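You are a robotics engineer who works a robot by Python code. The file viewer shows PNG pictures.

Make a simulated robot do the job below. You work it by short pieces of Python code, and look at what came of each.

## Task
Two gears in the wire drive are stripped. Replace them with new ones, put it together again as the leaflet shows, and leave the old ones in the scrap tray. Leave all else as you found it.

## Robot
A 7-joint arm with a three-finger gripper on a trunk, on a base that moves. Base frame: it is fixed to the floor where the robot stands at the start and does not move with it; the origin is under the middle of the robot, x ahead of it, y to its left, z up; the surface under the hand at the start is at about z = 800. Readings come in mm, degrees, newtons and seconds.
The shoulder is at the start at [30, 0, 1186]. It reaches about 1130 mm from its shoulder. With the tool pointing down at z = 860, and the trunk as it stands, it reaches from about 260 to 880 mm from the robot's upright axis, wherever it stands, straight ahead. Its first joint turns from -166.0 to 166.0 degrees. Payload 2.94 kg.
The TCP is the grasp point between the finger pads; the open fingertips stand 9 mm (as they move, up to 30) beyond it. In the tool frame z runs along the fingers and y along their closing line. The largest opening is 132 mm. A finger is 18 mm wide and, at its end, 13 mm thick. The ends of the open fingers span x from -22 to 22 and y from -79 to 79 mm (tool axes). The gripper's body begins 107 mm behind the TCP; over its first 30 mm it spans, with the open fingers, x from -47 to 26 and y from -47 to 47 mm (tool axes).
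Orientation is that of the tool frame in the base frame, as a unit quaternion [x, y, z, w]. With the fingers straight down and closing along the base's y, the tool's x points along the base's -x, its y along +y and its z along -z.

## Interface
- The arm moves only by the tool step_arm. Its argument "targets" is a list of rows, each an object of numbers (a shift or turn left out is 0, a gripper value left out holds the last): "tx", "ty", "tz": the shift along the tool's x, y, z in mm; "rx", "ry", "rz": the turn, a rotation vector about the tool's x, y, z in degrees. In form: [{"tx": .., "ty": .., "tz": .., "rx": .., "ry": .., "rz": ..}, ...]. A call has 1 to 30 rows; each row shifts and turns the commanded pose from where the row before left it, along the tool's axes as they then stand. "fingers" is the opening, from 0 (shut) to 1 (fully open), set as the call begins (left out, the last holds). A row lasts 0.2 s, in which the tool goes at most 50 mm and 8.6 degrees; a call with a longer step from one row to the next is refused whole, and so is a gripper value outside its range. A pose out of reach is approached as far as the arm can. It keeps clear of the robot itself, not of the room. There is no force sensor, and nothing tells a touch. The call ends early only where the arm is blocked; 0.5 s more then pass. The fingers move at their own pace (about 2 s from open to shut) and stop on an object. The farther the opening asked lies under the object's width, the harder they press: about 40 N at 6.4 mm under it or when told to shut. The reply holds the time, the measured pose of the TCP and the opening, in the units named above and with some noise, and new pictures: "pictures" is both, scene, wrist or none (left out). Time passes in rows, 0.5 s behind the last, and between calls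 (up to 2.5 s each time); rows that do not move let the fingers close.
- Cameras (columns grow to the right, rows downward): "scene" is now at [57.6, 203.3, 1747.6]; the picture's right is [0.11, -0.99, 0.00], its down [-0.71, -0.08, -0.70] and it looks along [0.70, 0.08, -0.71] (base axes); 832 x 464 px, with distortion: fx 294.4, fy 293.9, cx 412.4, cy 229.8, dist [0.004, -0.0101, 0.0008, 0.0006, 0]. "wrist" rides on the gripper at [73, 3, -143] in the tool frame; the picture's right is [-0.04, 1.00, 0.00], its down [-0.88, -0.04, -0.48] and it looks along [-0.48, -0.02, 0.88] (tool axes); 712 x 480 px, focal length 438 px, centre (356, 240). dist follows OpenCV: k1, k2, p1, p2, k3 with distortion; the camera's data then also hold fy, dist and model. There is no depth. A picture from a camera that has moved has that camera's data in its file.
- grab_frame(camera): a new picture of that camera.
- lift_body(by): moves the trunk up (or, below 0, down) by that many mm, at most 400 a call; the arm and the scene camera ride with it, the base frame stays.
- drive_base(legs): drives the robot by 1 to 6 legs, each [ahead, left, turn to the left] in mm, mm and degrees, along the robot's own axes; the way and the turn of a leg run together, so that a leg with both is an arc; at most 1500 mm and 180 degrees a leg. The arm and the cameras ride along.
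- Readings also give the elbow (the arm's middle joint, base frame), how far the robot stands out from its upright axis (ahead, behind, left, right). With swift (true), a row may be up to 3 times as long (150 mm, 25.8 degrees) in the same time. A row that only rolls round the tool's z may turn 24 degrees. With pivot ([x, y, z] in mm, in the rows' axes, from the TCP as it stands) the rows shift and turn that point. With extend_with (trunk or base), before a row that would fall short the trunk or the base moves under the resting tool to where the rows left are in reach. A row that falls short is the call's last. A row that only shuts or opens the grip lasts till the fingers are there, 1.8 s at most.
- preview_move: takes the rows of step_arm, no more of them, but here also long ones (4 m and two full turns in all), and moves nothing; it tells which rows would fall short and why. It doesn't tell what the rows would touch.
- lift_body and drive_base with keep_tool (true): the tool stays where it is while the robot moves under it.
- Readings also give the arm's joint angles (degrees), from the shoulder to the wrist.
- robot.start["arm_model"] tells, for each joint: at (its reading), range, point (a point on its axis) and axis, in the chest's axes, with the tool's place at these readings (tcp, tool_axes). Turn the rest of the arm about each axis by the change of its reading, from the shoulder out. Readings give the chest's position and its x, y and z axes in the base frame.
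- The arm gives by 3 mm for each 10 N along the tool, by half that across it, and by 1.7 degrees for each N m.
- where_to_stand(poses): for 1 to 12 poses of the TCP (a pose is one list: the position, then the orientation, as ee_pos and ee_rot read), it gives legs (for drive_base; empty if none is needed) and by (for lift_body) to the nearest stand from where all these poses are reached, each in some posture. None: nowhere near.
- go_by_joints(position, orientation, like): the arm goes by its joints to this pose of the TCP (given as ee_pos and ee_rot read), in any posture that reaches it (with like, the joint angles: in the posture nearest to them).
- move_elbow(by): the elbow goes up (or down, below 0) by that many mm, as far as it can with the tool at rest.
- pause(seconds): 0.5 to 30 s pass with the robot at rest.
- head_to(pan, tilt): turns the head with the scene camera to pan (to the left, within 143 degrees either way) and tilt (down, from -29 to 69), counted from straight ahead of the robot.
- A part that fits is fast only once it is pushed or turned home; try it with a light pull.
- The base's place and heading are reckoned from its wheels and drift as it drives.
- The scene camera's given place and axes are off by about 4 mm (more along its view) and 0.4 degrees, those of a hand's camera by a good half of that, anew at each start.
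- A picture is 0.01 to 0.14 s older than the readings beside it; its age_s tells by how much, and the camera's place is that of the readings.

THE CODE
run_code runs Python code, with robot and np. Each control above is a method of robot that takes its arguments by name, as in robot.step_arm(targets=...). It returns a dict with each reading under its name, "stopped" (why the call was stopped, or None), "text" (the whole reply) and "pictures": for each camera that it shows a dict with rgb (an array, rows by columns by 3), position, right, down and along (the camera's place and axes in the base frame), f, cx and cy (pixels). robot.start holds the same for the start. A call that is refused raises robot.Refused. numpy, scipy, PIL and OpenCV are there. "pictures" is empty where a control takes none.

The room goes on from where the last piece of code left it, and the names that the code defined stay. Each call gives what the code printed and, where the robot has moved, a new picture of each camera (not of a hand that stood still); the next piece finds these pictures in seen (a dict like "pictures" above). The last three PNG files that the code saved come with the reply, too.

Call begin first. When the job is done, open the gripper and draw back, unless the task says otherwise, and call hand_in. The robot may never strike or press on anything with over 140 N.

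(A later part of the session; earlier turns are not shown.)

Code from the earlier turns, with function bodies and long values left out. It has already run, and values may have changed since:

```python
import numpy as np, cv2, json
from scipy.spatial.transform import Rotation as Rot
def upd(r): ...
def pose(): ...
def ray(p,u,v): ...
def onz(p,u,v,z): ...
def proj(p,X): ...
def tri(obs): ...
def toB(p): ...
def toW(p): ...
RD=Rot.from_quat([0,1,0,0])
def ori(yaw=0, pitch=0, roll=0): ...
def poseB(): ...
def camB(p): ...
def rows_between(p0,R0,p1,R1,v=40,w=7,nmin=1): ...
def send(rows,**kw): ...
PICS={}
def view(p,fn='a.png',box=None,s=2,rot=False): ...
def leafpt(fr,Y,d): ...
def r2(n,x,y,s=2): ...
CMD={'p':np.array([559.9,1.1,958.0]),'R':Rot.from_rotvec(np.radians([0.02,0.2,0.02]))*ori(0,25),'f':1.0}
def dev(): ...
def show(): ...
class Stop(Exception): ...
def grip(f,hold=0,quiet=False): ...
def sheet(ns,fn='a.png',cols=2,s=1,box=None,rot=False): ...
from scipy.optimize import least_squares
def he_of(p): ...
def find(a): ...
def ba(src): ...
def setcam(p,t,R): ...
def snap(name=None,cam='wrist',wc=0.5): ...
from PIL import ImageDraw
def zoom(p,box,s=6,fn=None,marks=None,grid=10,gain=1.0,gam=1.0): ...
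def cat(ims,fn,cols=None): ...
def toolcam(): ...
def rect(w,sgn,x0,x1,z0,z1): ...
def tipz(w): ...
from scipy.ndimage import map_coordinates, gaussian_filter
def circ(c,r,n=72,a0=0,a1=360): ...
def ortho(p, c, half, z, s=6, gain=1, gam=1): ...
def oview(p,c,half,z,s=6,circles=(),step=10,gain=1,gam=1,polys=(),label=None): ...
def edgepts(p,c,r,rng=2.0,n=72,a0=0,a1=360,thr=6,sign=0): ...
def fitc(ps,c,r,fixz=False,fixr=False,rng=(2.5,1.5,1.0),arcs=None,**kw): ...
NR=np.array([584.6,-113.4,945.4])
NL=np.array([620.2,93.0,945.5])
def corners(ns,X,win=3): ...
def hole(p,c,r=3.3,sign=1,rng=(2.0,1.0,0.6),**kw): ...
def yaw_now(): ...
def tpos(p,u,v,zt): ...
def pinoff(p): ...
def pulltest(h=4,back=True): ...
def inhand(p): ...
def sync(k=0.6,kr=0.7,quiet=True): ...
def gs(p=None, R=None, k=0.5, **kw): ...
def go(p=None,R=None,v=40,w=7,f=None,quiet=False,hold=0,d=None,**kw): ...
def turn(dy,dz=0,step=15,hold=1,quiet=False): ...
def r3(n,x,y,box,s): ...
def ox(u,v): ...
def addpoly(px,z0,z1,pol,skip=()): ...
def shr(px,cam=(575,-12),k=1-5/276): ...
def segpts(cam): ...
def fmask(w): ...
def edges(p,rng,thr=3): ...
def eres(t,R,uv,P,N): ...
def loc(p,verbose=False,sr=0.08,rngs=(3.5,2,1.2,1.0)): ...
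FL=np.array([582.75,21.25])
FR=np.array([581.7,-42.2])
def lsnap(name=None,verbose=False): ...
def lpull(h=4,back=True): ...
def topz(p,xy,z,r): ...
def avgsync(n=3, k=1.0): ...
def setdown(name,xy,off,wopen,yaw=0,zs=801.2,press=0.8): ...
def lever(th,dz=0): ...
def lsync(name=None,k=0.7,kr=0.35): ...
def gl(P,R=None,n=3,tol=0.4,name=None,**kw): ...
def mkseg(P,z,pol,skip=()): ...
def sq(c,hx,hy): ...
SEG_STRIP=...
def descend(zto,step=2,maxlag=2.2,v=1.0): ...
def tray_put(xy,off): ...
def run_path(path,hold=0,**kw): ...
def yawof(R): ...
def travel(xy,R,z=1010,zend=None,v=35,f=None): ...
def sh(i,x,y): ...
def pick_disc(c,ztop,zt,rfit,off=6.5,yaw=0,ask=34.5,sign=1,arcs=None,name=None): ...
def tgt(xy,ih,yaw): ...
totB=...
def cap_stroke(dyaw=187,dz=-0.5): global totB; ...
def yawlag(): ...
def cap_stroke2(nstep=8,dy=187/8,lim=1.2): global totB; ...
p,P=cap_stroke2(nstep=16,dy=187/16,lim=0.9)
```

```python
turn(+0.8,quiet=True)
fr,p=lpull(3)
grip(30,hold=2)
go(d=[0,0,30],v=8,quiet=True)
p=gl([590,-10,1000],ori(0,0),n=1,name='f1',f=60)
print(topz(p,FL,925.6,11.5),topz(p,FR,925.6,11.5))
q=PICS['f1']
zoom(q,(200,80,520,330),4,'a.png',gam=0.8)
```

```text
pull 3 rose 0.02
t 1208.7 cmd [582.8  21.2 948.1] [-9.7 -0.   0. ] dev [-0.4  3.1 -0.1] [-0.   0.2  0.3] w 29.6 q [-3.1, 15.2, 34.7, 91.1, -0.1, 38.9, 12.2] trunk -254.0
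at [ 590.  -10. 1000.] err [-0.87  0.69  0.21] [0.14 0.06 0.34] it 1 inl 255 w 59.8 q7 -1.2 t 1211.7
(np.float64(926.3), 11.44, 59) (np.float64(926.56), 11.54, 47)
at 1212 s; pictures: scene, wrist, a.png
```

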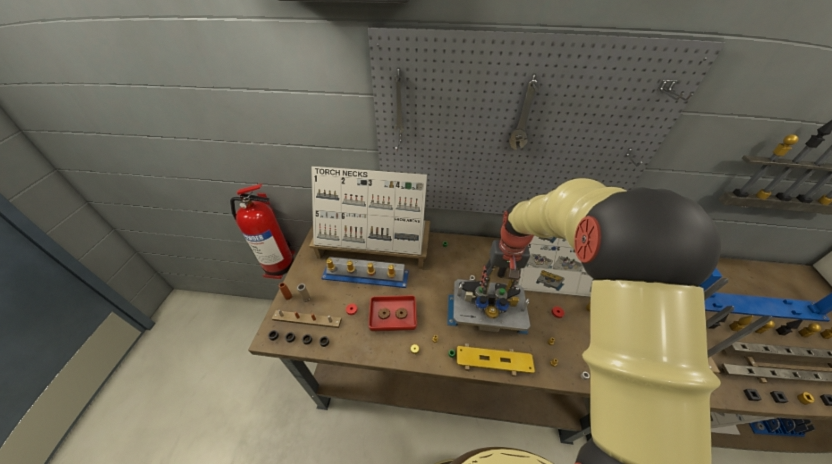

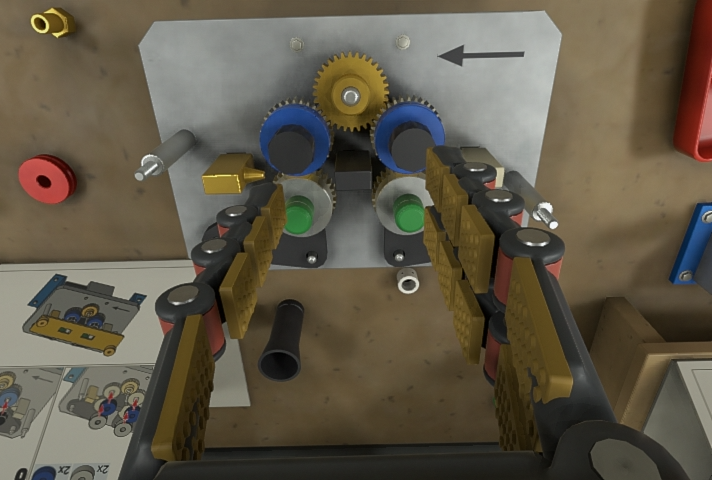

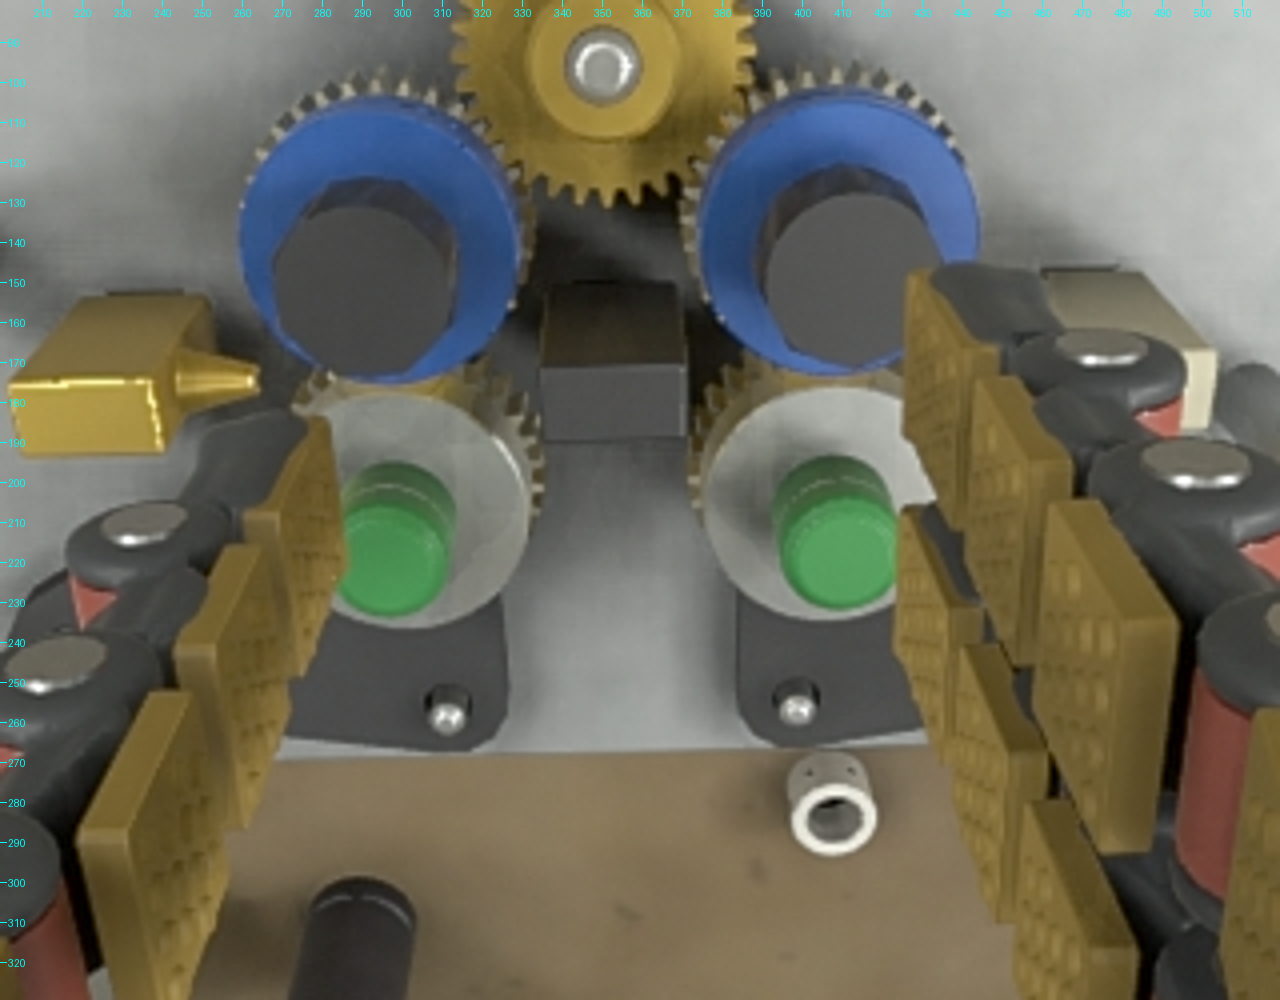

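```python
for n,p in PICS.items():
    if 'cmd' in p:
        e=(p['cmd'][1]*RD.inv()).as_euler('ZYX',degrees=True)
        print(n,p['cmd'][0].round(0),np.array([e[0],-e[1],e[2]]).round(0),p.get('w'),end=' | ')
sheet(['o1','o2','o3','o4','o5'],'a.png',cols=3,s=0.8)
```

```text
c0 [ 600.    0. 1030.] [ 0. -0.  0.] 132.0 | c1 [ 600.    0. 1030.] [45. -0.  0.] 132.0 | c2 [ 600.    0. 1030.] [90. -0.  0.] 132.0 | c3 [ 620.    0. 1030.] [135.  -0.   0.] 132.0 | c4 [ 600.    0. 1060.] [ 90. -20.  -0.] 132.0 | c5 [ 600.    0. 1030.] [  0. -20.   0.] 132.0 | c6 [ 600.    0. 1030.] [-45.  -0.   0.] 132.0 | c7 [ 600.    0. 1030.] [-90.  -0.   0.] 132.0 | c8 [ 620.    0. 1030.] [-135.   -0.    0.] 132.0 | c9 [ 600.    0. 1060.] [-90. -20.   0.] 132.0 | c10 [ 560.   40. 1000.] [-20.  10.   0.] 132.0 | c11 [ 560.  -60. 1000.] [20. 10.  0.] 132.0 | c12 [ 600.    0. 1090.] [ 0. -0.  0.] 132.0 | f100 [ 560.    0. 1060.] [ 0. -0.  0.] 100.0 | f70 [ 560.    0. 1060.] [ 0. -0.  0.] 69.9 | f50 [ 560.    0. 1060.] [ 0. -0.  0.] 50.1 | f40 [ 560.    0. 1060.] [ 0. -0.  0.] 40.0 | f25 [ 560.    0. 1060.] [ 0. -0.  0.] 24.9 | f12 [ 560.    0. 1060.] [ 0. -0.  0.] 11.8 | f0 [ 560.    0. 1060.] [ 0. -0.  0.] 0.0 | sR1 [ 520. -300. 1020.] [  0. -20.   0.] 131.6 | sR2 [ 540. -380.  960.] [ 0. -0.  0.] 131.6 | sM [ 480. -100. 1000.] [  0. -20.   0.] 131.6 | sM2 [450.   0. 960.] [ 0. -0.  0.] 131.6 | sL1 [ 520.  200. 1020.] [  0. -20.   0.] 131.6 | sL2 [540. 260. 960.] [ 0. -0.  0.] 131.6 | nR0 [ 585. -113.  990.] [ 0. -0.  0.] 43.5 | nR1 [ 586. -115.  965.] [ 0. -0.  0.] 43.5 | nR2 [ 585. -113.  965.] [ 0. -0.  0.] 26.1 | nR3 [ 585. -113.  969.] [ 0. -0.  0.] 26.1 | nRt20 [ 585. -113.  966.] [20. -0.  0.] 26.1 | nRt60 [ 585. -113.  966.] [60. -0.  0.] 26.1 | nRheld [ 585. -113. 1018.] [-0. -0.  0.]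 25.8 | pk0 [ 470. -340.  860.] [ 0. -0.  0.] 25.8 | pk1 [ 470. -340.  832.] [ 0. -0.  0.] 25.8 | pk2 [ 470. -340.  832.] [ 0. -0.  0.] 39.8 | pk3 [ 470. -340.  866.] [ 0. -0.  0.] 39.8 | nLheld [ 619.   93. 1016.] [ 0. -0.  0.] 25.6 | pkL [445. 225. 866.] [-0. -0.  0.] 39.6 | rest1 [440. -10. 930.] [-90.   0.   0.] 74.6 | rest2 [440.  60. 930.] [-90.   0.   0.] 74.6 | cv0 [602. -10. 975.] [-91.  -0.   0.] 74.6 | cv1 [603. -10. 951.] [-91.  -0.   0.] 74.6 | cv2 [603. -10. 951.] [-91.  -0.   0.] 55.6 | cv3 [603. -10. 954.] [-91.  -0.   0.] 55.6 | cv4 [603. -10. 960.] [-91.  -0.   0.] 55.6 | cv5 [603. -10. 969.] [-91.  -0.   0.] 55.6 | cv6 [603. -10. 999.] [-91.  -0.   0.] 55.6 | cv7 [438. -25. 865.] [-91.   0.   0.] 55.6 | cv8 [438. -25. 838.] [-91.   0.   0.] 55.6 | cv9 [438. -25. 838.] [-91.   0.   0.] 69.9 | cv10 [438. -25. 878.] [-91.   0.   0.] 69.9 | o1 [602. -10. 975.] [-91.   0.  -0.] 131.8 | o2 [602. -10. 975.] [-1. -0. -0.] 131.8 | o3 [602. -10. 975.] [89. -0.  0.] 131.8 | o4 [602. -10. 985.] [160.   0.   0.] 131.8 | o5 [590. -10. 990.] [ -1. -27.  -0.] 131.8 | bcapHeld [ 583.   21. 1000.] [89. -0.  0.] 23.5 | pk_bcap [445. 305. 872.] [0. 0. 0.] 35.9 | gcapHeld [621. -43. 990.] [-91.  -0.   0.] 17.0 | pk_gcap [ 555. -295.  865.] [ 0.  0. -0.] 30.3 | st1 [ 601. -438.  902.] [-1.  0. -0.] 30.3 | st2 [ 560. -460.  900.] [-1.  0. -0.] 30.3 | st3 [ 560. -400.  880.] [-1.  0. -0.] 30.3 | cg1 [602. -13. 937.] [-91.  -0.  -0.] 16.7 | cg2 [602. -13. 937.] [-91.  -0.  -0.] 12.1 | cg3 [602. -13. 940.] [-91.  -0.  -0.] 12.1 | cgHeld [ 602.  -13. 1030.] [-91.  -0.   0.] 12.1 | sp1 [ 614. -487.  960.] [-91.  -0.   0.] 12.1 | sp2 [ 615. -530.  940.] [-91.  -0.   0.] 12.1 | sp3 [ 575. -487.  930.] [-91.  -0.   0.] 12.1 | sp4 [ 614. -487.  930.] [-91.  -0.   0.] 12.1 | cgParked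 [ 616. -488.  876.] [-91.   0.   0.] 12.1 | cgParked2 [ 616. -488.  916.] [-91.   0.   0.] 21.8 | fl0 [583.  21. 975.] [28. -0.  0.] 47.0 | blue1 [583.  21. 927.] [28. -0. -0.] 37.6 | blueHeld [ 583.   21. 1000.] [28. -0. -0.] 37.6 | pk_blue [445. 390. 867.] [-0.  0. -0.] 49.7 | oldFL0 [583.  21. 950.] [28. -0.  0.] 48.0 | oldFL1 [583.  21. 932.] [28. -0. -0.] 48.0 | oldFL2 [583.  21. 915.] [28. -0. -0.] 38.4 | oldFLheld [ 583.   21. 1005.] [28. -0.  0.] 38.4 | tray1 [566. 286. 899.] [97. -0.  0.] 38.4 | grey0 [621. -43. 975.] [-152.   -0.    0.] 46.0 | grey1 [621. -43. 927.] [-152.    0.    0.] 37.8 | pk_grey [ 450. -440.  867.] [0. 0. 0.] 50.0 | oldRR0 [622. -43. 950.] [-152.   -0.   -0.] 48.0 | oldRR1 [622. -43. 932.] [-152.   -0.   -0.] 48.0 | oldRR2 [621. -43. 916.] [-152.    0.    0.] 38.4 | e1 [602. -10. 965.] [-1.  0.  0.] 110.1 | e2 [602. -10. 965.] [-91.  -0.   0.] 110.1 | e3 [602. -10. 965.] [89.  0. -0.] 110.1 | e4 [610. -10. 970.] [160.  -0.  -0.] 110.1 | cgHeld2 [ 616. -488.  932.] [-91.  -0.  -0.] 12.1 | cgBack [602. -13. 985.] [-91.  -0.   0.] 17.9 | g2a [ 547. -394.  870.] [ 0. -0. -0.] 50.1 | g2held [ 546. -396.  860.] [ 0. -0. -0.] 39.1 | newRR0 [622. -43. 955.] [-152.    0.   -0.] 45.7 | newRR1 [621. -43. 965.] [-60.  -0.  -0.] 45.7 | newRR2 [622. -43. 965.] [10. -0. -0.] 45.7 | g1a [768.  98. 875.] [-0.  0.  0.] 49.9 | g1held [767.  98. 860.] [-0.  0.  0.] 39.2 | newFL0 [583.  21. 955.] [28. -0.  0.] 45.2 | newFL1 [583.  21. 965.] [120.   0.   0.] 45.2 | newFL2 [583.  21. 965.] [-80.  -0.  -0.] 45.2 | greyheld [ 445. -440.  859.] [-0. -0. -0.] 38.8 | greyBack [622. -43. 975.] [-152.   -0.    0.] 45.5 | blueheld2 [437. 390. 859.] [-0.  0. -0.] 39.0 | blueBack [583.  21. 975.] [28. -0. -0.] 45.0 | gcapheld2 [ 555. -296.  861.] [-0. -0.  0.] 16.8 | bcapheld2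 [445. 307. 865.] [-0. -0. -0.] 23.5 | f1 [ 590.  -10. 1000.] [ 0. -0. -0.] 59.8 |
at 1212 s; pictures: a.png
```

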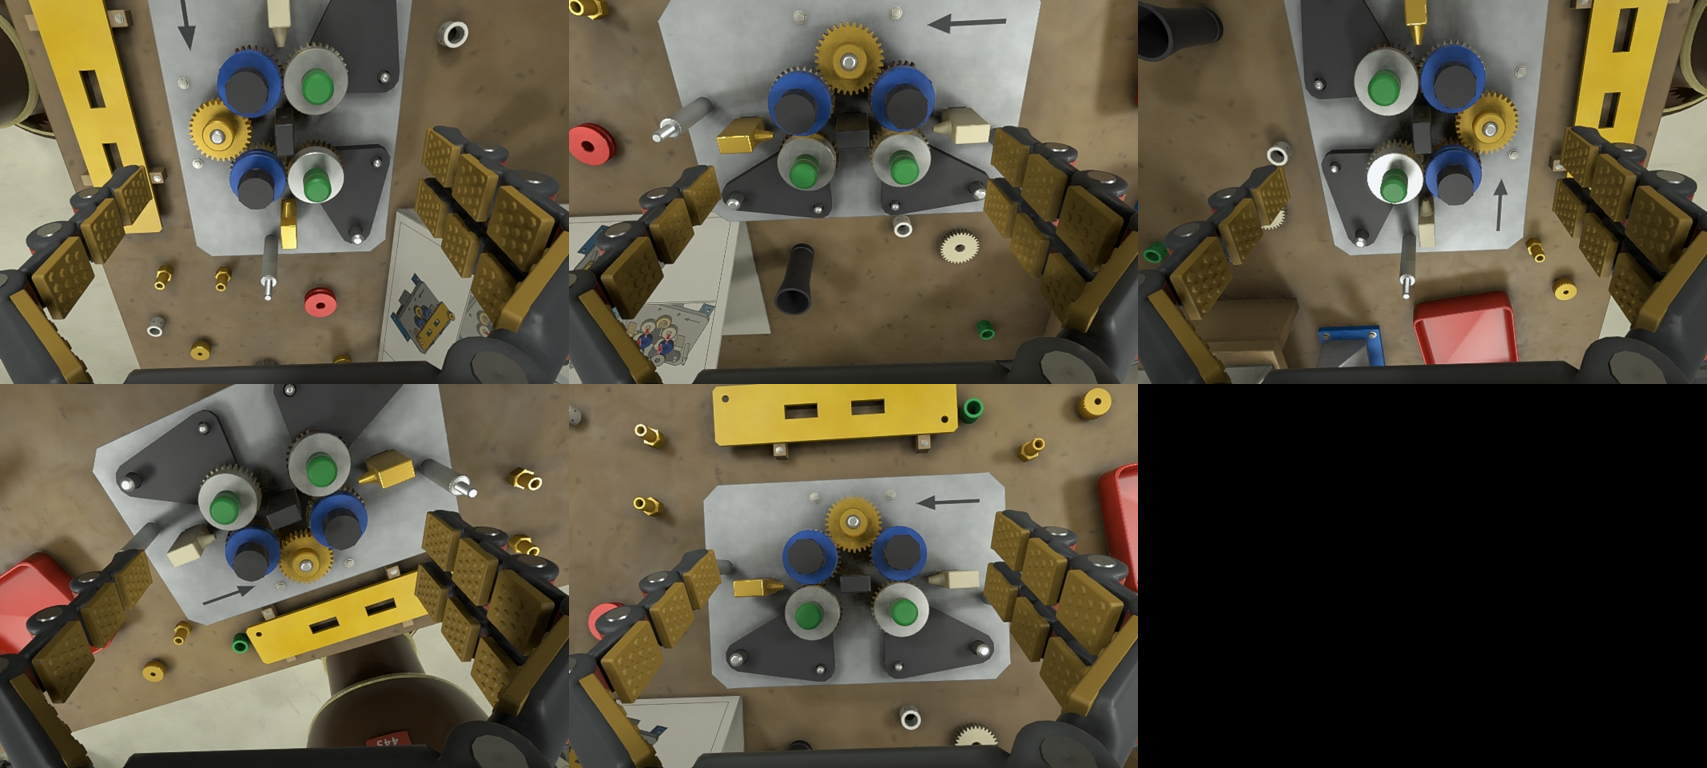

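```python
grip(132,quiet=True)
out=[]
for n,m in (('o2','n2'),('o3','n3'),('o1','n1')):
    a=loc(PICS[n]); 
    p=gl(a['T'][0],a['T'][1],n=1,name=m)
    out+= [zoom(a,(140,20,580,320),2,gam=0.8,grid=0),zoom(p,(140,20,580,320),2,gam=0.8,grid=0)]
cat(out,'a.png',cols=2)
```

```text
at [601.79 -10.59 975.18] err [-0.66 -0.1   0.15] [ 0.06  0.15 -0.22] it 1 inl 217 w 131.8 q7 0.6 t 1215.0
at [602.43 -10.58 975.94] err [-0.76  0.26 -0.7 ] [-0.12  0.08 -0.01] it 1 inl 284 w 131.8 q7 -89.4 t 1219.0
at [602.11 -10.   975.81] err [ 0.59 -0.44  0.06] [ 0.14 -0.14 -0.09] it 1 inl 289 w 131.8 q7 89.7 t 1225.6
at 1226 s; pictures: scene, wrist, a.png
```

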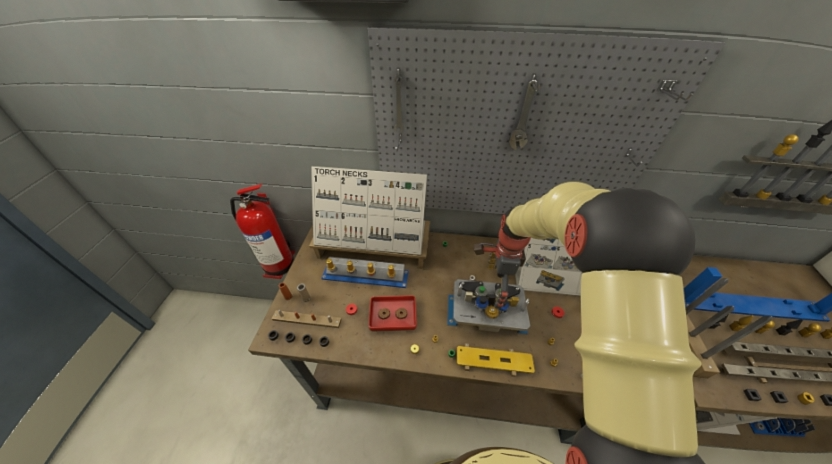

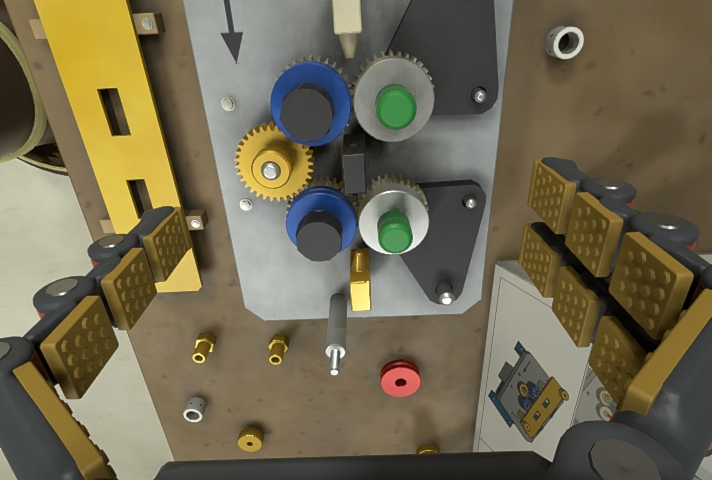

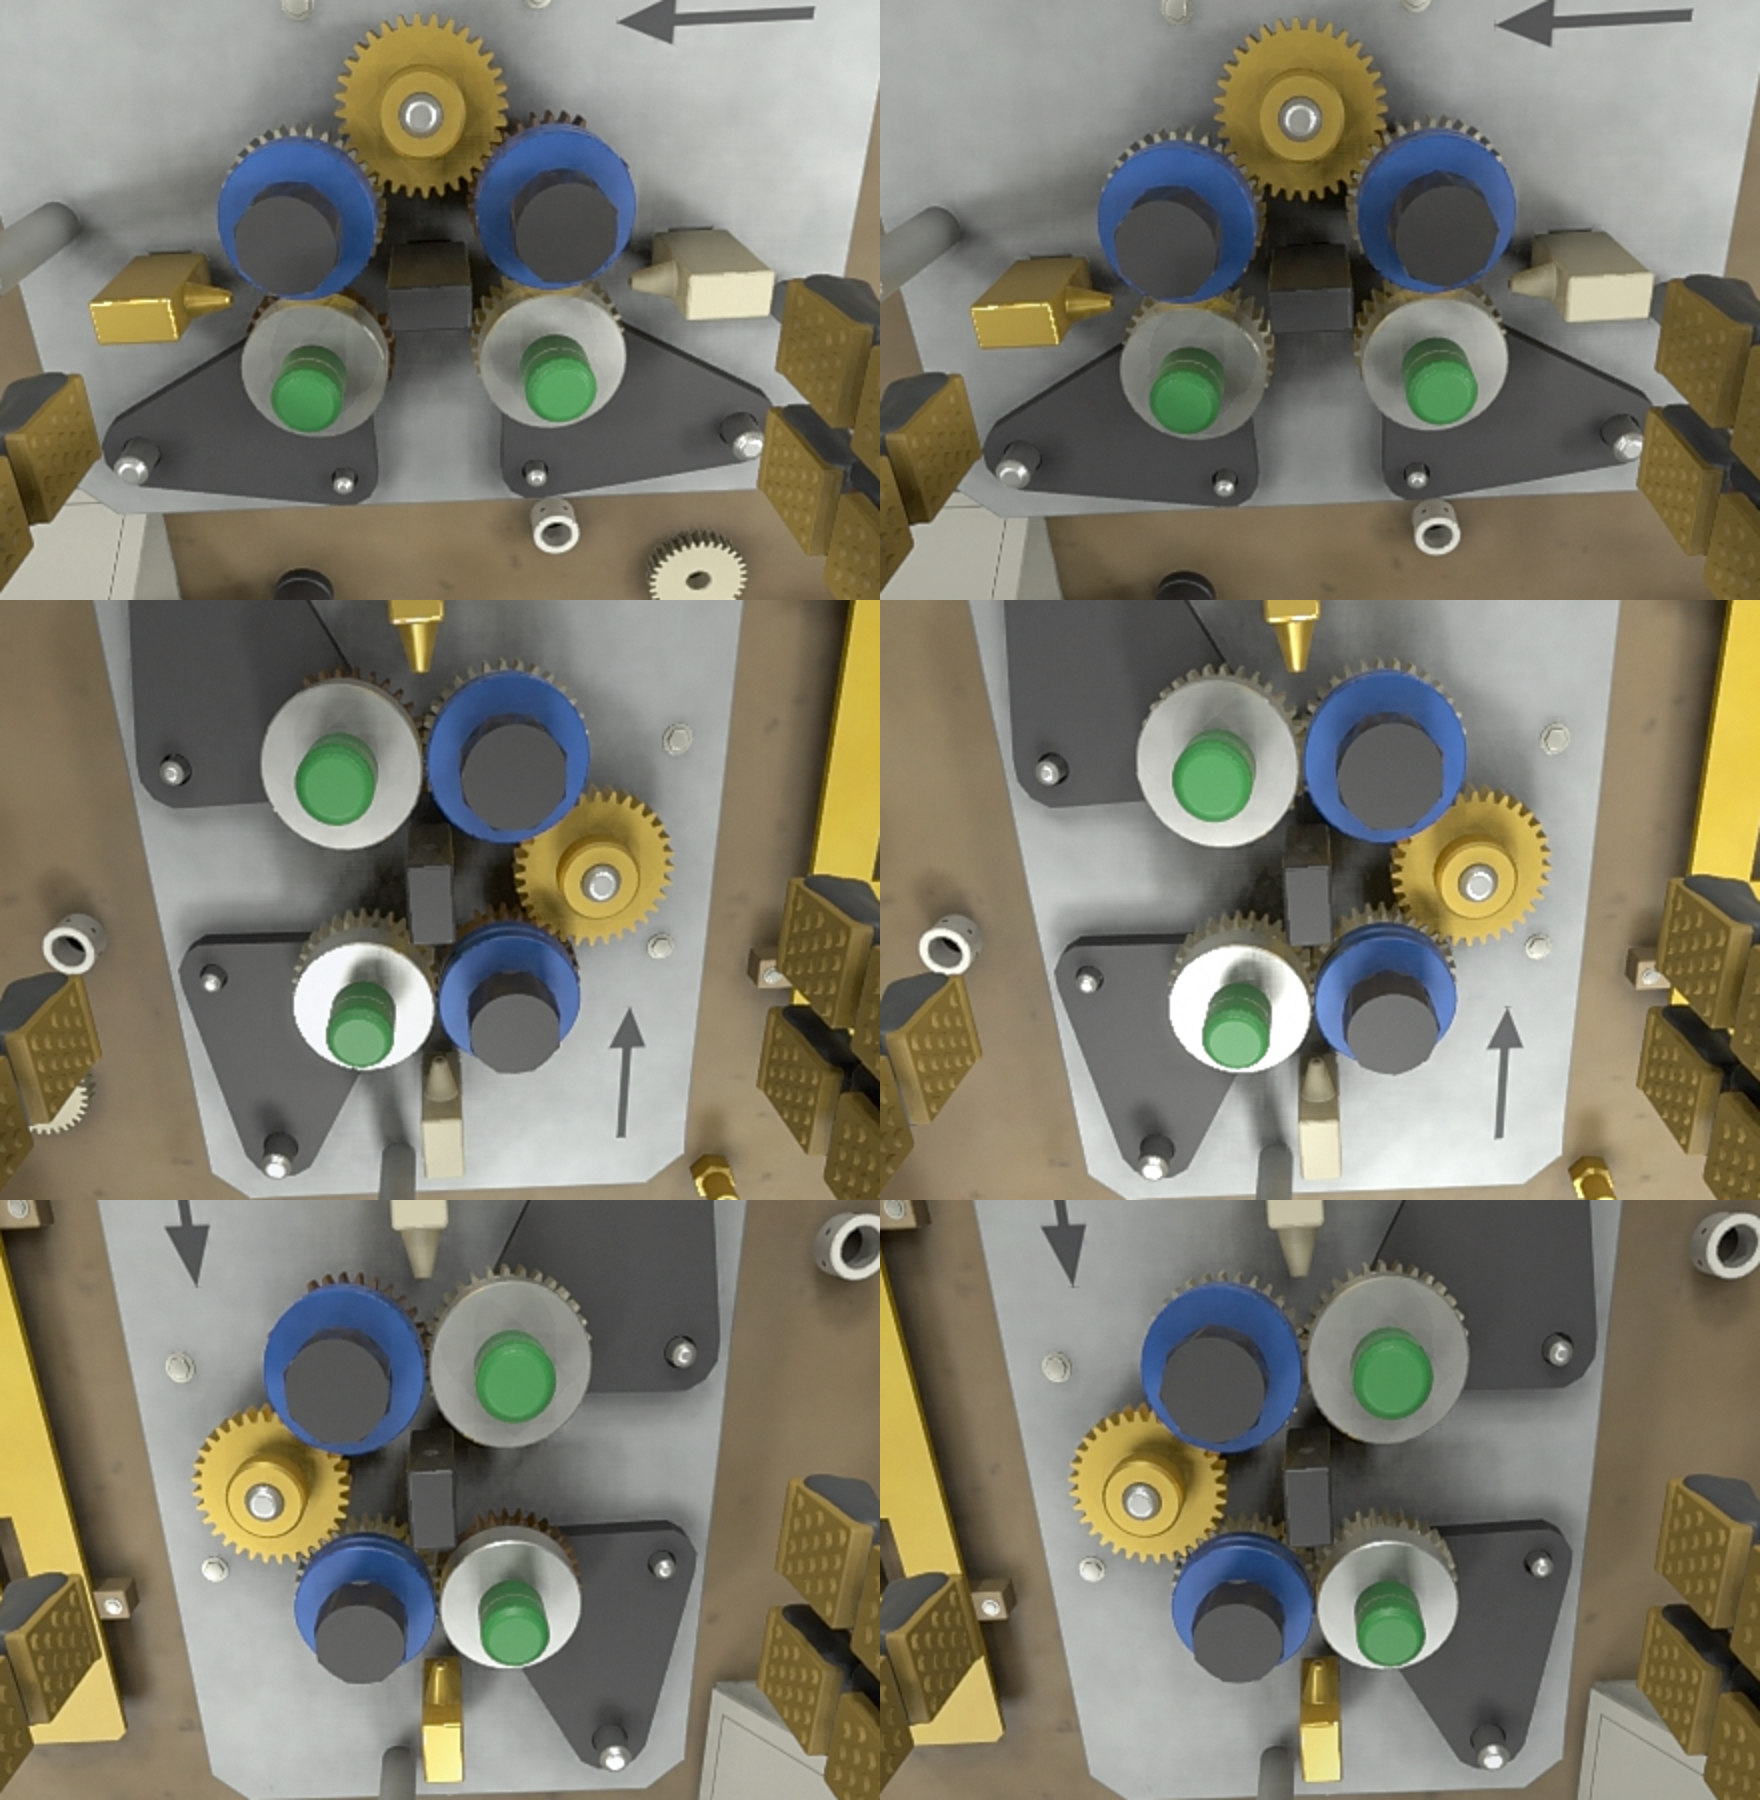

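```python
sheet(['cv1','cv2','cv4','cv6','cv7','cv10'],'a.png',cols=3,s=0.85)
for n in ['cv0','cv1','cv2','cv3','cv4','cv5','cv6']:
    p=loc(PICS[n],True); e=(p['T'][1]*RD.inv()).as_euler('ZYX',degrees=True); print(n,p['T'][0].round(2),e.round(2),p['meas'].round(1))
ims=[]
for c in (NR,NL):
    for n in ['n1','n2','n3','e1','e2','e3','e4','o4','f1']:
        p=PICS[n]
        if 'T0' not in p: loc(p)
        uv=proj(p,[[c[0],c[1],943]])[0]
        if 25<uv[0]<687 and 25<uv[1]<455:
            u,v=int(uv[0]),int(uv[1])
            im=zoom(p,(u-25,v-30,u+25,v+20),6,marks=[proj(p,circ([c[0],c[1],943],3)),(proj(p,circ([c[0],c[1],928],6)),(0,255,0))],grid=0)
            ImageDraw.Draw(im).text((5,5),n,fill=(255,255,0)); ims.append(im)
cat(ims,'b.png',cols=6); print(NR,NL)
```

```text
loc [-0.85 -1.84  1.32 -0.05  0.04 -0.01] inl 134 / 140 med 0.06 sd [0.15 0.27 0.13]
cv0 [601.5  -12.06 976.3 ] [-91.12  -0.05  -0.03] [602.2 -10.6 975.8]
loc [-0.21 -2.34  1.96 -0.03  0.01 -0.  ] inl 126 / 128 med 0.05 sd [0.13 0.25 0.12]
cv1 [602.75 -12.37 953.44] [-91.16  -0.07  -0.02] [602.7 -11.4 952.4]
loc [ 0.16 -1.22  1.24 -0.01  0.01  0.01] inl 105 / 118 med 0.09 sd [0.15 0.24 0.14]
cv2 [603.11 -11.25 952.72] [-91.12  -0.12  -0.22] [603.5 -12.5 951.2]
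loc [-0.6  -1.78  2.   -0.02  0.01 -0.07] inl 121 / 124 med 0.05 sd [0.14 0.26 0.12]
cv3 [602.35 -11.8  956.48] [-91.12  -0.18  -0.15] [602.7 -11.4 955.9]
loc [-0.42 -2.19  1.03 -0.04  0.02 -0.05] inl 121 / 123 med 0.05 sd [0.15 0.26 0.12]
cv4 [602.53 -12.22 961.51] [-91.11  -0.16  -0.16] [603.3 -11.7 961.1]
loc [-0.8  -1.98  1.65 -0.02  0.04  0.  ] inl 118 / 120 med 0.05 sd [0.16 0.28 0.13]
cv5 [602.15 -12.01 971.13] [-91.14  -0.18  -0.16] [602.1 -11.4 969.9]
loc [-1.37 -0.42  0.76 -0.02  0.03 -0.03] inl 117 / 124 med 0.06 sd [0.2  0.3  0.14]
cv6 [ 601.58  -10.46 1000.24] [-91.08  -0.21  -0.2 ] [ 601.6  -10.3 1000.5]
[ 584.6 -113.4  945.4] [620.2  93.  945.5]
at 1226 s; pictures: a.png, b.png
```

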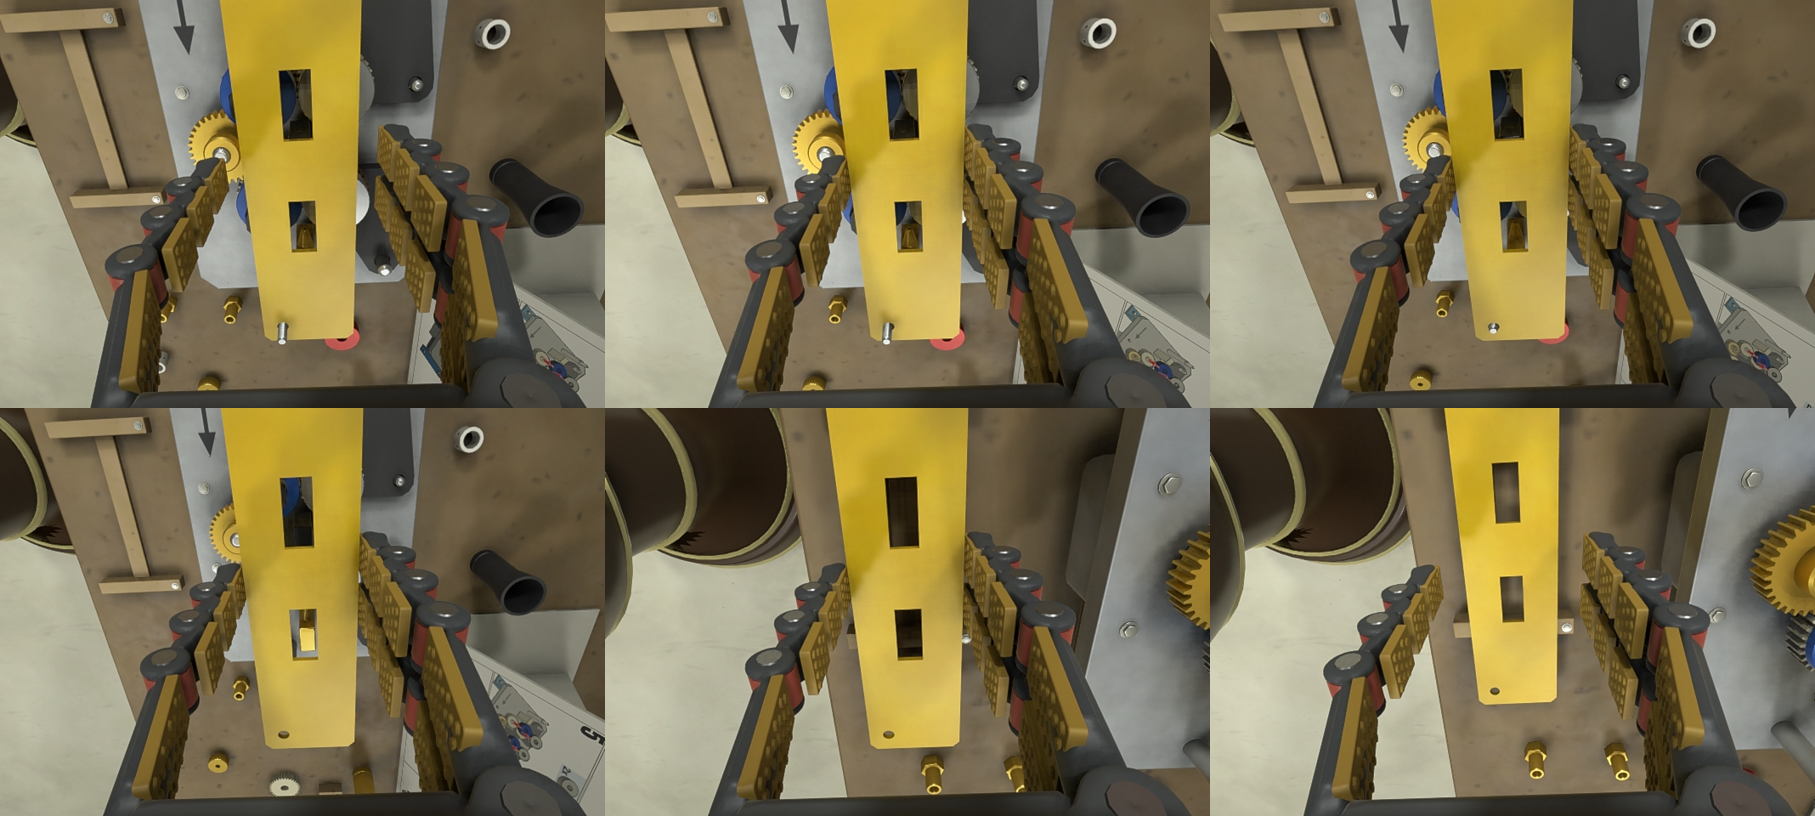

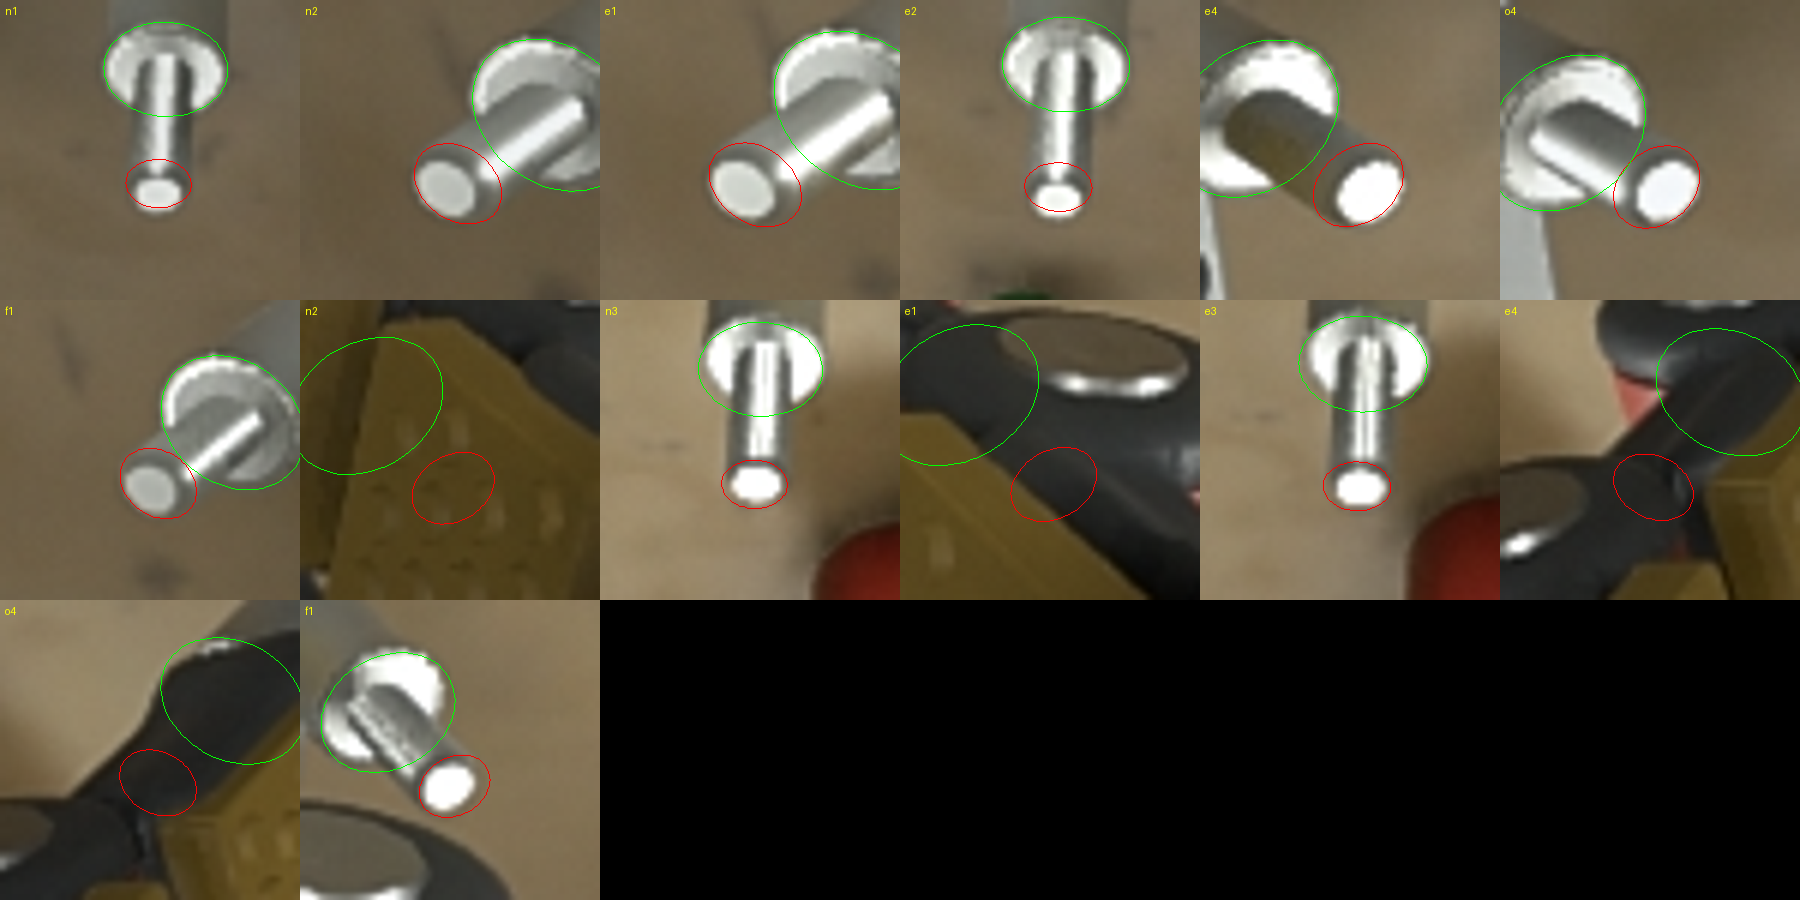

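```python
print(SEG_STRIP[:2])
ims=[]
for n in ['cv2','cv6','cv7']:
    q=inhand(PICS[n]); ims.append(oview(q,(-20,0),(105,35),-19.6,s=5,label=n))
cat(ims,'a.png')
```

```text
[{'a': array([ 622.63, -423.76]), 'b': array([ 622.42, -435.46]), 'n': array([ 1.  , -0.02]), 'z0': 814, 'z1': 814, 'pol': 1, 'off': array([0., 0.])}, {'a': array([ 622.42, -435.46]), 'b': array([ 610.73, -435.26]), 'n': array([-0.02, -1.  ]), 'z0': 814, 'z1': 814, 'pol': 1, 'off': array([0., 0.])}]
at 1226 s; pictures: a.png
```

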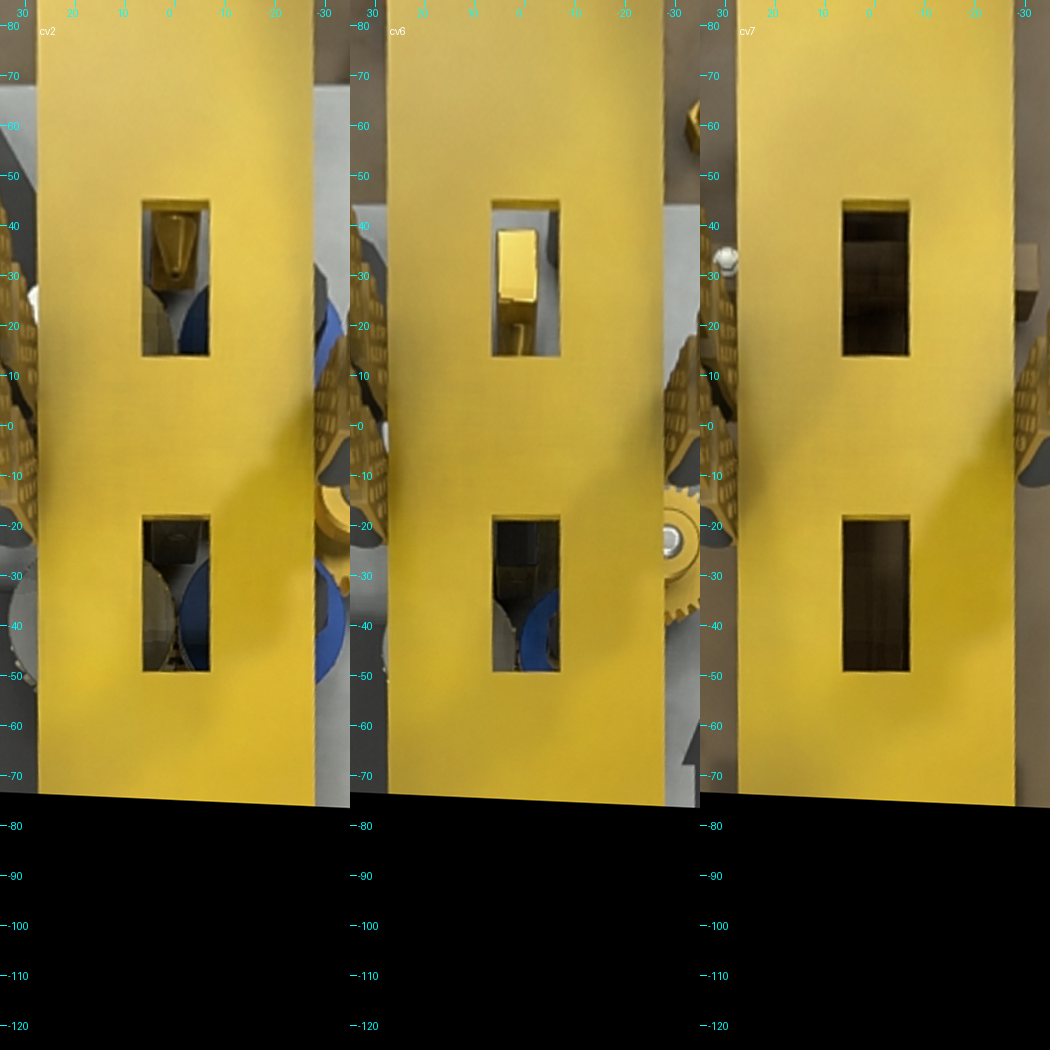

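```python
ZC=-19.6
def _line(a,b,n,k): 
    t=np.linspace(0,1,k)[:,None]; P=np.array(a)*(1-t)+np.array(b)*t
    return np.c_[P,np.full(k,ZC)],np.tile([*n,0.],(k,1))
_L=[_line((-68,27.5),(-28,27.5),(0,1),14),_line((58,27.5),(105,27.5),(0,1),14),
    _line((-68,-27.9),(-18,-27.9),(0,-1),14),_line((35,-27.9),(105,-27.9),(0,-1),14),
    _line((-47,6.6),(-22,6.6),(0,-1),8),_line((-47,-7),(-22,-7),(0,1),8),_line((16,6.6),(40,6.6),(0,-1),8),_line((16,-7),(40,-7),(0,1),8),
    _line((-49.2,4.5),(-49.2,-5),(1,0),10),_line((14,4.5),(14,-5),(1,0),10),_line((113.5,21),(113.5,-12),(1,0),14)]
CP=np.vstack([l[0] for l in _L]);CN=np.vstack([l[1] for l in _L]); COFF=np.zeros(len(CP)); CI=np.concatenate([[i]*len(l[0]) for i,l in enumerate(_L)])
def covfit(p,x0=np.zeros(6),rngs=(4,2,1.2,1.0),cal=False,sr=1.0):
    # pose of the cover (x,y,z,rx,ry,rz about its top centre) in the hand's yaw-0 frame, against the reference grip
    global COFF
    q=inhand(p); a=q['rgb'].astype(float); Y=gaussian_filter(a[...,0]*.5+a[...,1]*.5-0.3*a[...,2],0.7); x=np.array(x0,float); c0=np.array([0,0,ZC])
    def place(x):
        R=Rot.from_rotvec(np.radians(x[3:])); return R.apply(CP+COFF[:,None]*CN-c0)+c0+x[:3],R.apply(CN),R.apply([0,0,1.])
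    for rng in rngs:
        P,N,nz=place(x); rs=np.linspace(-rng,rng,61)
        uv=proj(q,(P[:,None]+rs[None,:,None]*N[:,None]).reshape(-1,3)).reshape(len(P),61,2)
        I=map_coordinates(Y,[uv[...,1],uv[...,0]],order=1,mode='nearest'); ds=np.linalg.norm(uv[:,-1]-uv[:,0],axis=1)/60
        g=gaussian_filter(-np.gradient(I,axis=1)/ds[:,None],(0,0.5/np.median(ds))); k=g.argmax(1); i=np.arange(len(P))
        ok=(g[i,k]>5)&(k>1)&(k<59)&(uv[:,30,1]>3)&(uv[:,30,1]<440); U=uv[i,k]
        d=q['along']+((U[:,:1]-q['cx'])*q['right']+(U[:,1:]-q['cy'])*q['down'])/q['f']; o=q['position']
        def err(x):
            P,N,nz=place(x); Q=o+d*(((P-o)@nz)/(d@nz))[:,None]; return ((Q-P)*N).sum(1)
        if cal:
            e=err(x)
            for j in range(len(_L)):
                m=(CI==j)&ok
                if m.sum()>3:
                    co=np.polyfit(i[m],e[m],1 if j<4 else 0); COFF[CI==j]+=np.polyval(co,i[CI==j])
            continue
        def res(x):
            e=err(x)[ok]/(0.5 if rng>3 else 0.15); return np.r_[np.sign(e)*np.sqrt(np.log1p(e*e)),x[3]/(0.3*sr),x[4]/sr]
        x=least_squares(res,x).x
    e=err(x)[ok]; return x,int((abs(e)<0.3).sum()),round(float(np.median(abs(e))),3)
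covfit(PICS['cv7'],cal=True,rngs=(2,1,1)); print(COFF.round(1)[::7])
for n in ['cv1','cv2','cv3','cv4','cv5','cv6','cv7','cv8','cv9']:
    x,k,e=covfit(PICS[n]); print(n,x.round(2),k,e)
q=inhand(PICS['cv7']); print(hole(q,[101.4,-19.5,ZC],sign=1,rng=(3,1.5,0.8)))
travel((438,-25),ori(-91,0),f=72,zend=878); print(avgsync(2))
p=snap('cw0'); print(covfit(p,x0=[0,0,-39,0,0,0],sr=0.1), covfit(PICS['cv10'],x0=[0,0,-39,0,0,0],sr=0.1))
sheet(['cv10','cw0'],'a.png')
```

```text
[-0.1 -0.1  0.1  0.1  0.1  0.  -0.1 -0.2  0.1  0.1  0.   0.   0.2 -0.1 -0.2 -0.2 -1.4 -1.4]
cv1 [ 0.2  -0.55 -0.55 -0.04 -0.04  0.01] 122 0.034
cv2 [-0.06  0.    0.07  0.07  0.01  0.02] 121 0.037
cv3 [-0.04  0.01  0.04  0.04  0.01  0.01] 122 0.051
cv4 [-0.03  0.01 -0.    0.03  0.    0.01] 121 0.036
cv5 [-0.03  0.   -0.03  0.07 -0.01  0.  ] 120 0.064
cv6 [-0.06  0.01  0.01  0.08 -0.   -0.  ] 117 0.04
cv7 [-0.   -0.    0.    0.04  0.01 -0.  ] 122 0.033
cv8 [-0.07 -0.    0.07  0.12 -0.01 -0.  ] 122 0.037
cv9 [-0.26 -0.02 -0.29 -0.09 -0.2   0.09] 122 0.036
(array([101.47, -19.74, -19.6 ]), 2.78, 27, 0.11)
[-0.    1.44 -1.62]
(array([  0.5 ,   1.42, -36.65,   0.  ,  -0.16,   0.41]), 122, 0.062) (array([ -1.46,  -0.84, -39.  ,  -0.  ,  -0.13,   0.07]), 122, 0.038)
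at 1232 s; pictures: scene, wrist, a.png
```

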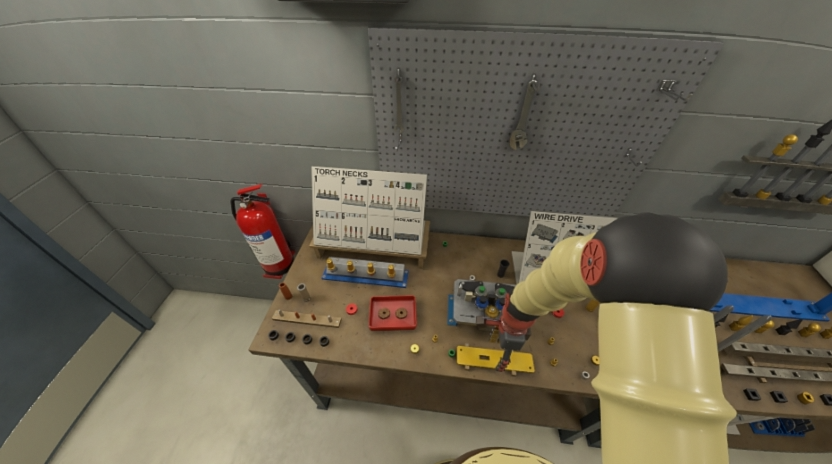

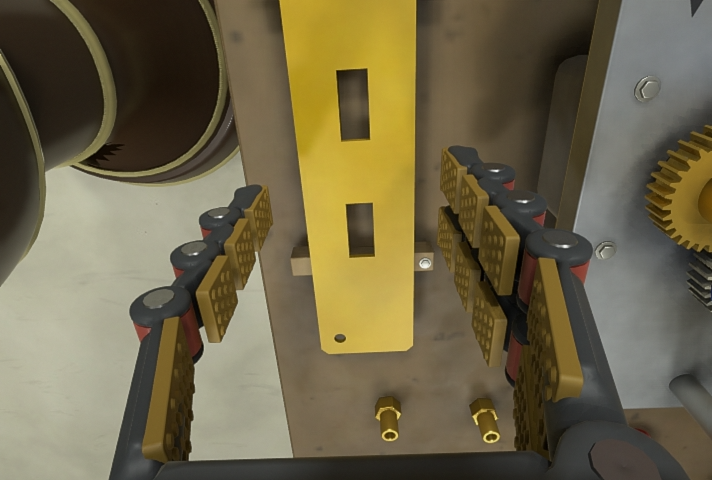

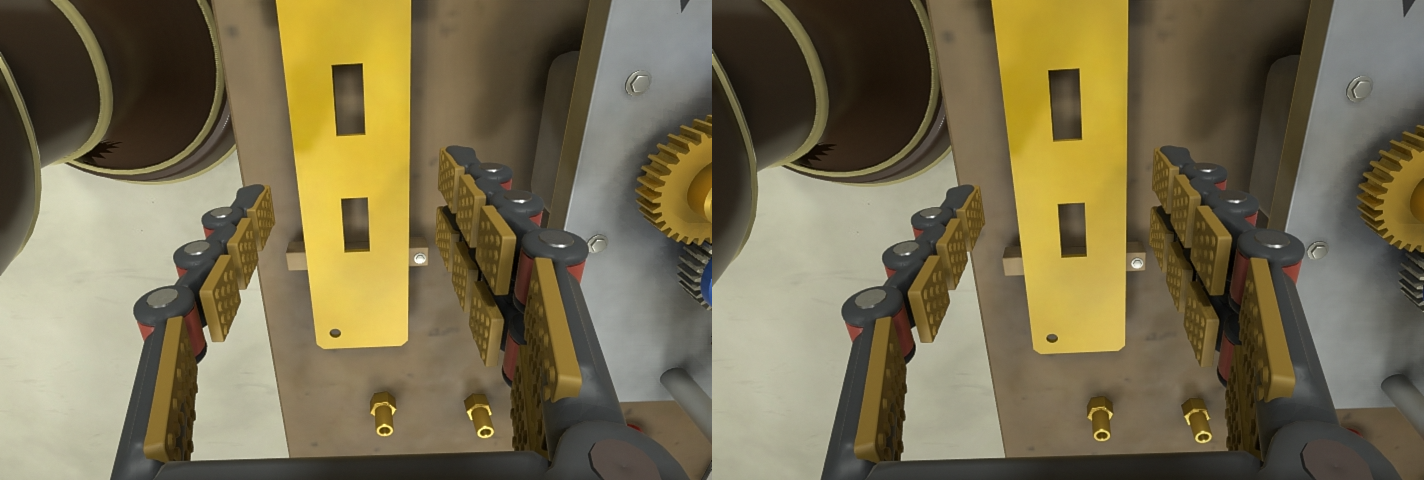

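```python
def hframe(): return CMD['R']*RD.inv()
x=covfit(PICS['cw0'],x0=[0,0,-39,0,0,0],sr=0.1)[0]
for h in (15,4,0,0):
    k=1.0 if h>0 else 0.8
    d=hframe().apply([x[0]*k,x[1]*k,0]); dz=(x[2]+h)*(1 if abs(x[2]+h)>2 else 0.8)
    go(CMD['p']+d+[0,0,dz],Rot.from_euler('z',0.7*x[5],degrees=True)*CMD['R'],v=6,hold=3,quiet=True)
    p=snap(wc=1); x,n,e=covfit(p,x0=[0,0,-h,0,0,0],sr=0.3); print(h,x.round(2),n,e,CMD['p'].round(1),p['meas'].round(1))
    if h==0 and abs(x[:3]).max()<0.6: break
grip(49,hold=3); p=snap('cw1'); print(covfit(p))
go(d=[0,0,25],v=5,hold=2); p=snap('cw2'); print(covfit(p))
```

```text
15 [ -0.67  -0.81 -15.64  -0.01  -0.23   0.4 ] 122 0.039 [439.4 -24.1 854.8] [440.1 -25.  855.1]
4 [-0.34  0.7  -4.24 -0.01 -0.17 -0.07] 122 0.035 [438.6 -23.5 843.2] [438.8 -24.2 843.6]
0 [ 0.13  0.38 -0.72 -0.02 -0.17 -0.07] 122 0.038 [439.2 -23.2 839. ] [437.8 -24.1 840.1]
0 [ 0.41 -0.36  0.4  -0.02 -0.17 -0.09] 122 0.04 [439.5 -23.3 838.4] [440.1 -23.7 839.6]
t 1237.9 cmd [439.5 -23.3 838.4] [-90.4  -0.2  -0.1] dev [-1.4  0.1  0. ] [-0.2 -0.1  0.1] w 55.7 q [2.7, 8.5, 48.2, 105.8, 0.3, 17.3, 87.2] trunk -246.0
(array([-0.09, -0.  ,  0.68, -0.05, -0.17, -0.17]), 122, 0.037)
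t 1239.4 cmd [439.4 -23.2 863.4] [-90.4  -0.2  -0.1] dev [-0.6 -0.3  2.3] [-0.2 -0.1  0.1] w 55.7 q [2.6, 5.7, 46.5, 107.4, 0.2, 20.2, 87.3] trunk -246.0
(array([-0.03, -0.  ,  0.62, -0.06, -0.18, -0.17]), 121, 0.033)
at 1239 s; pictures: scene, wrist
```

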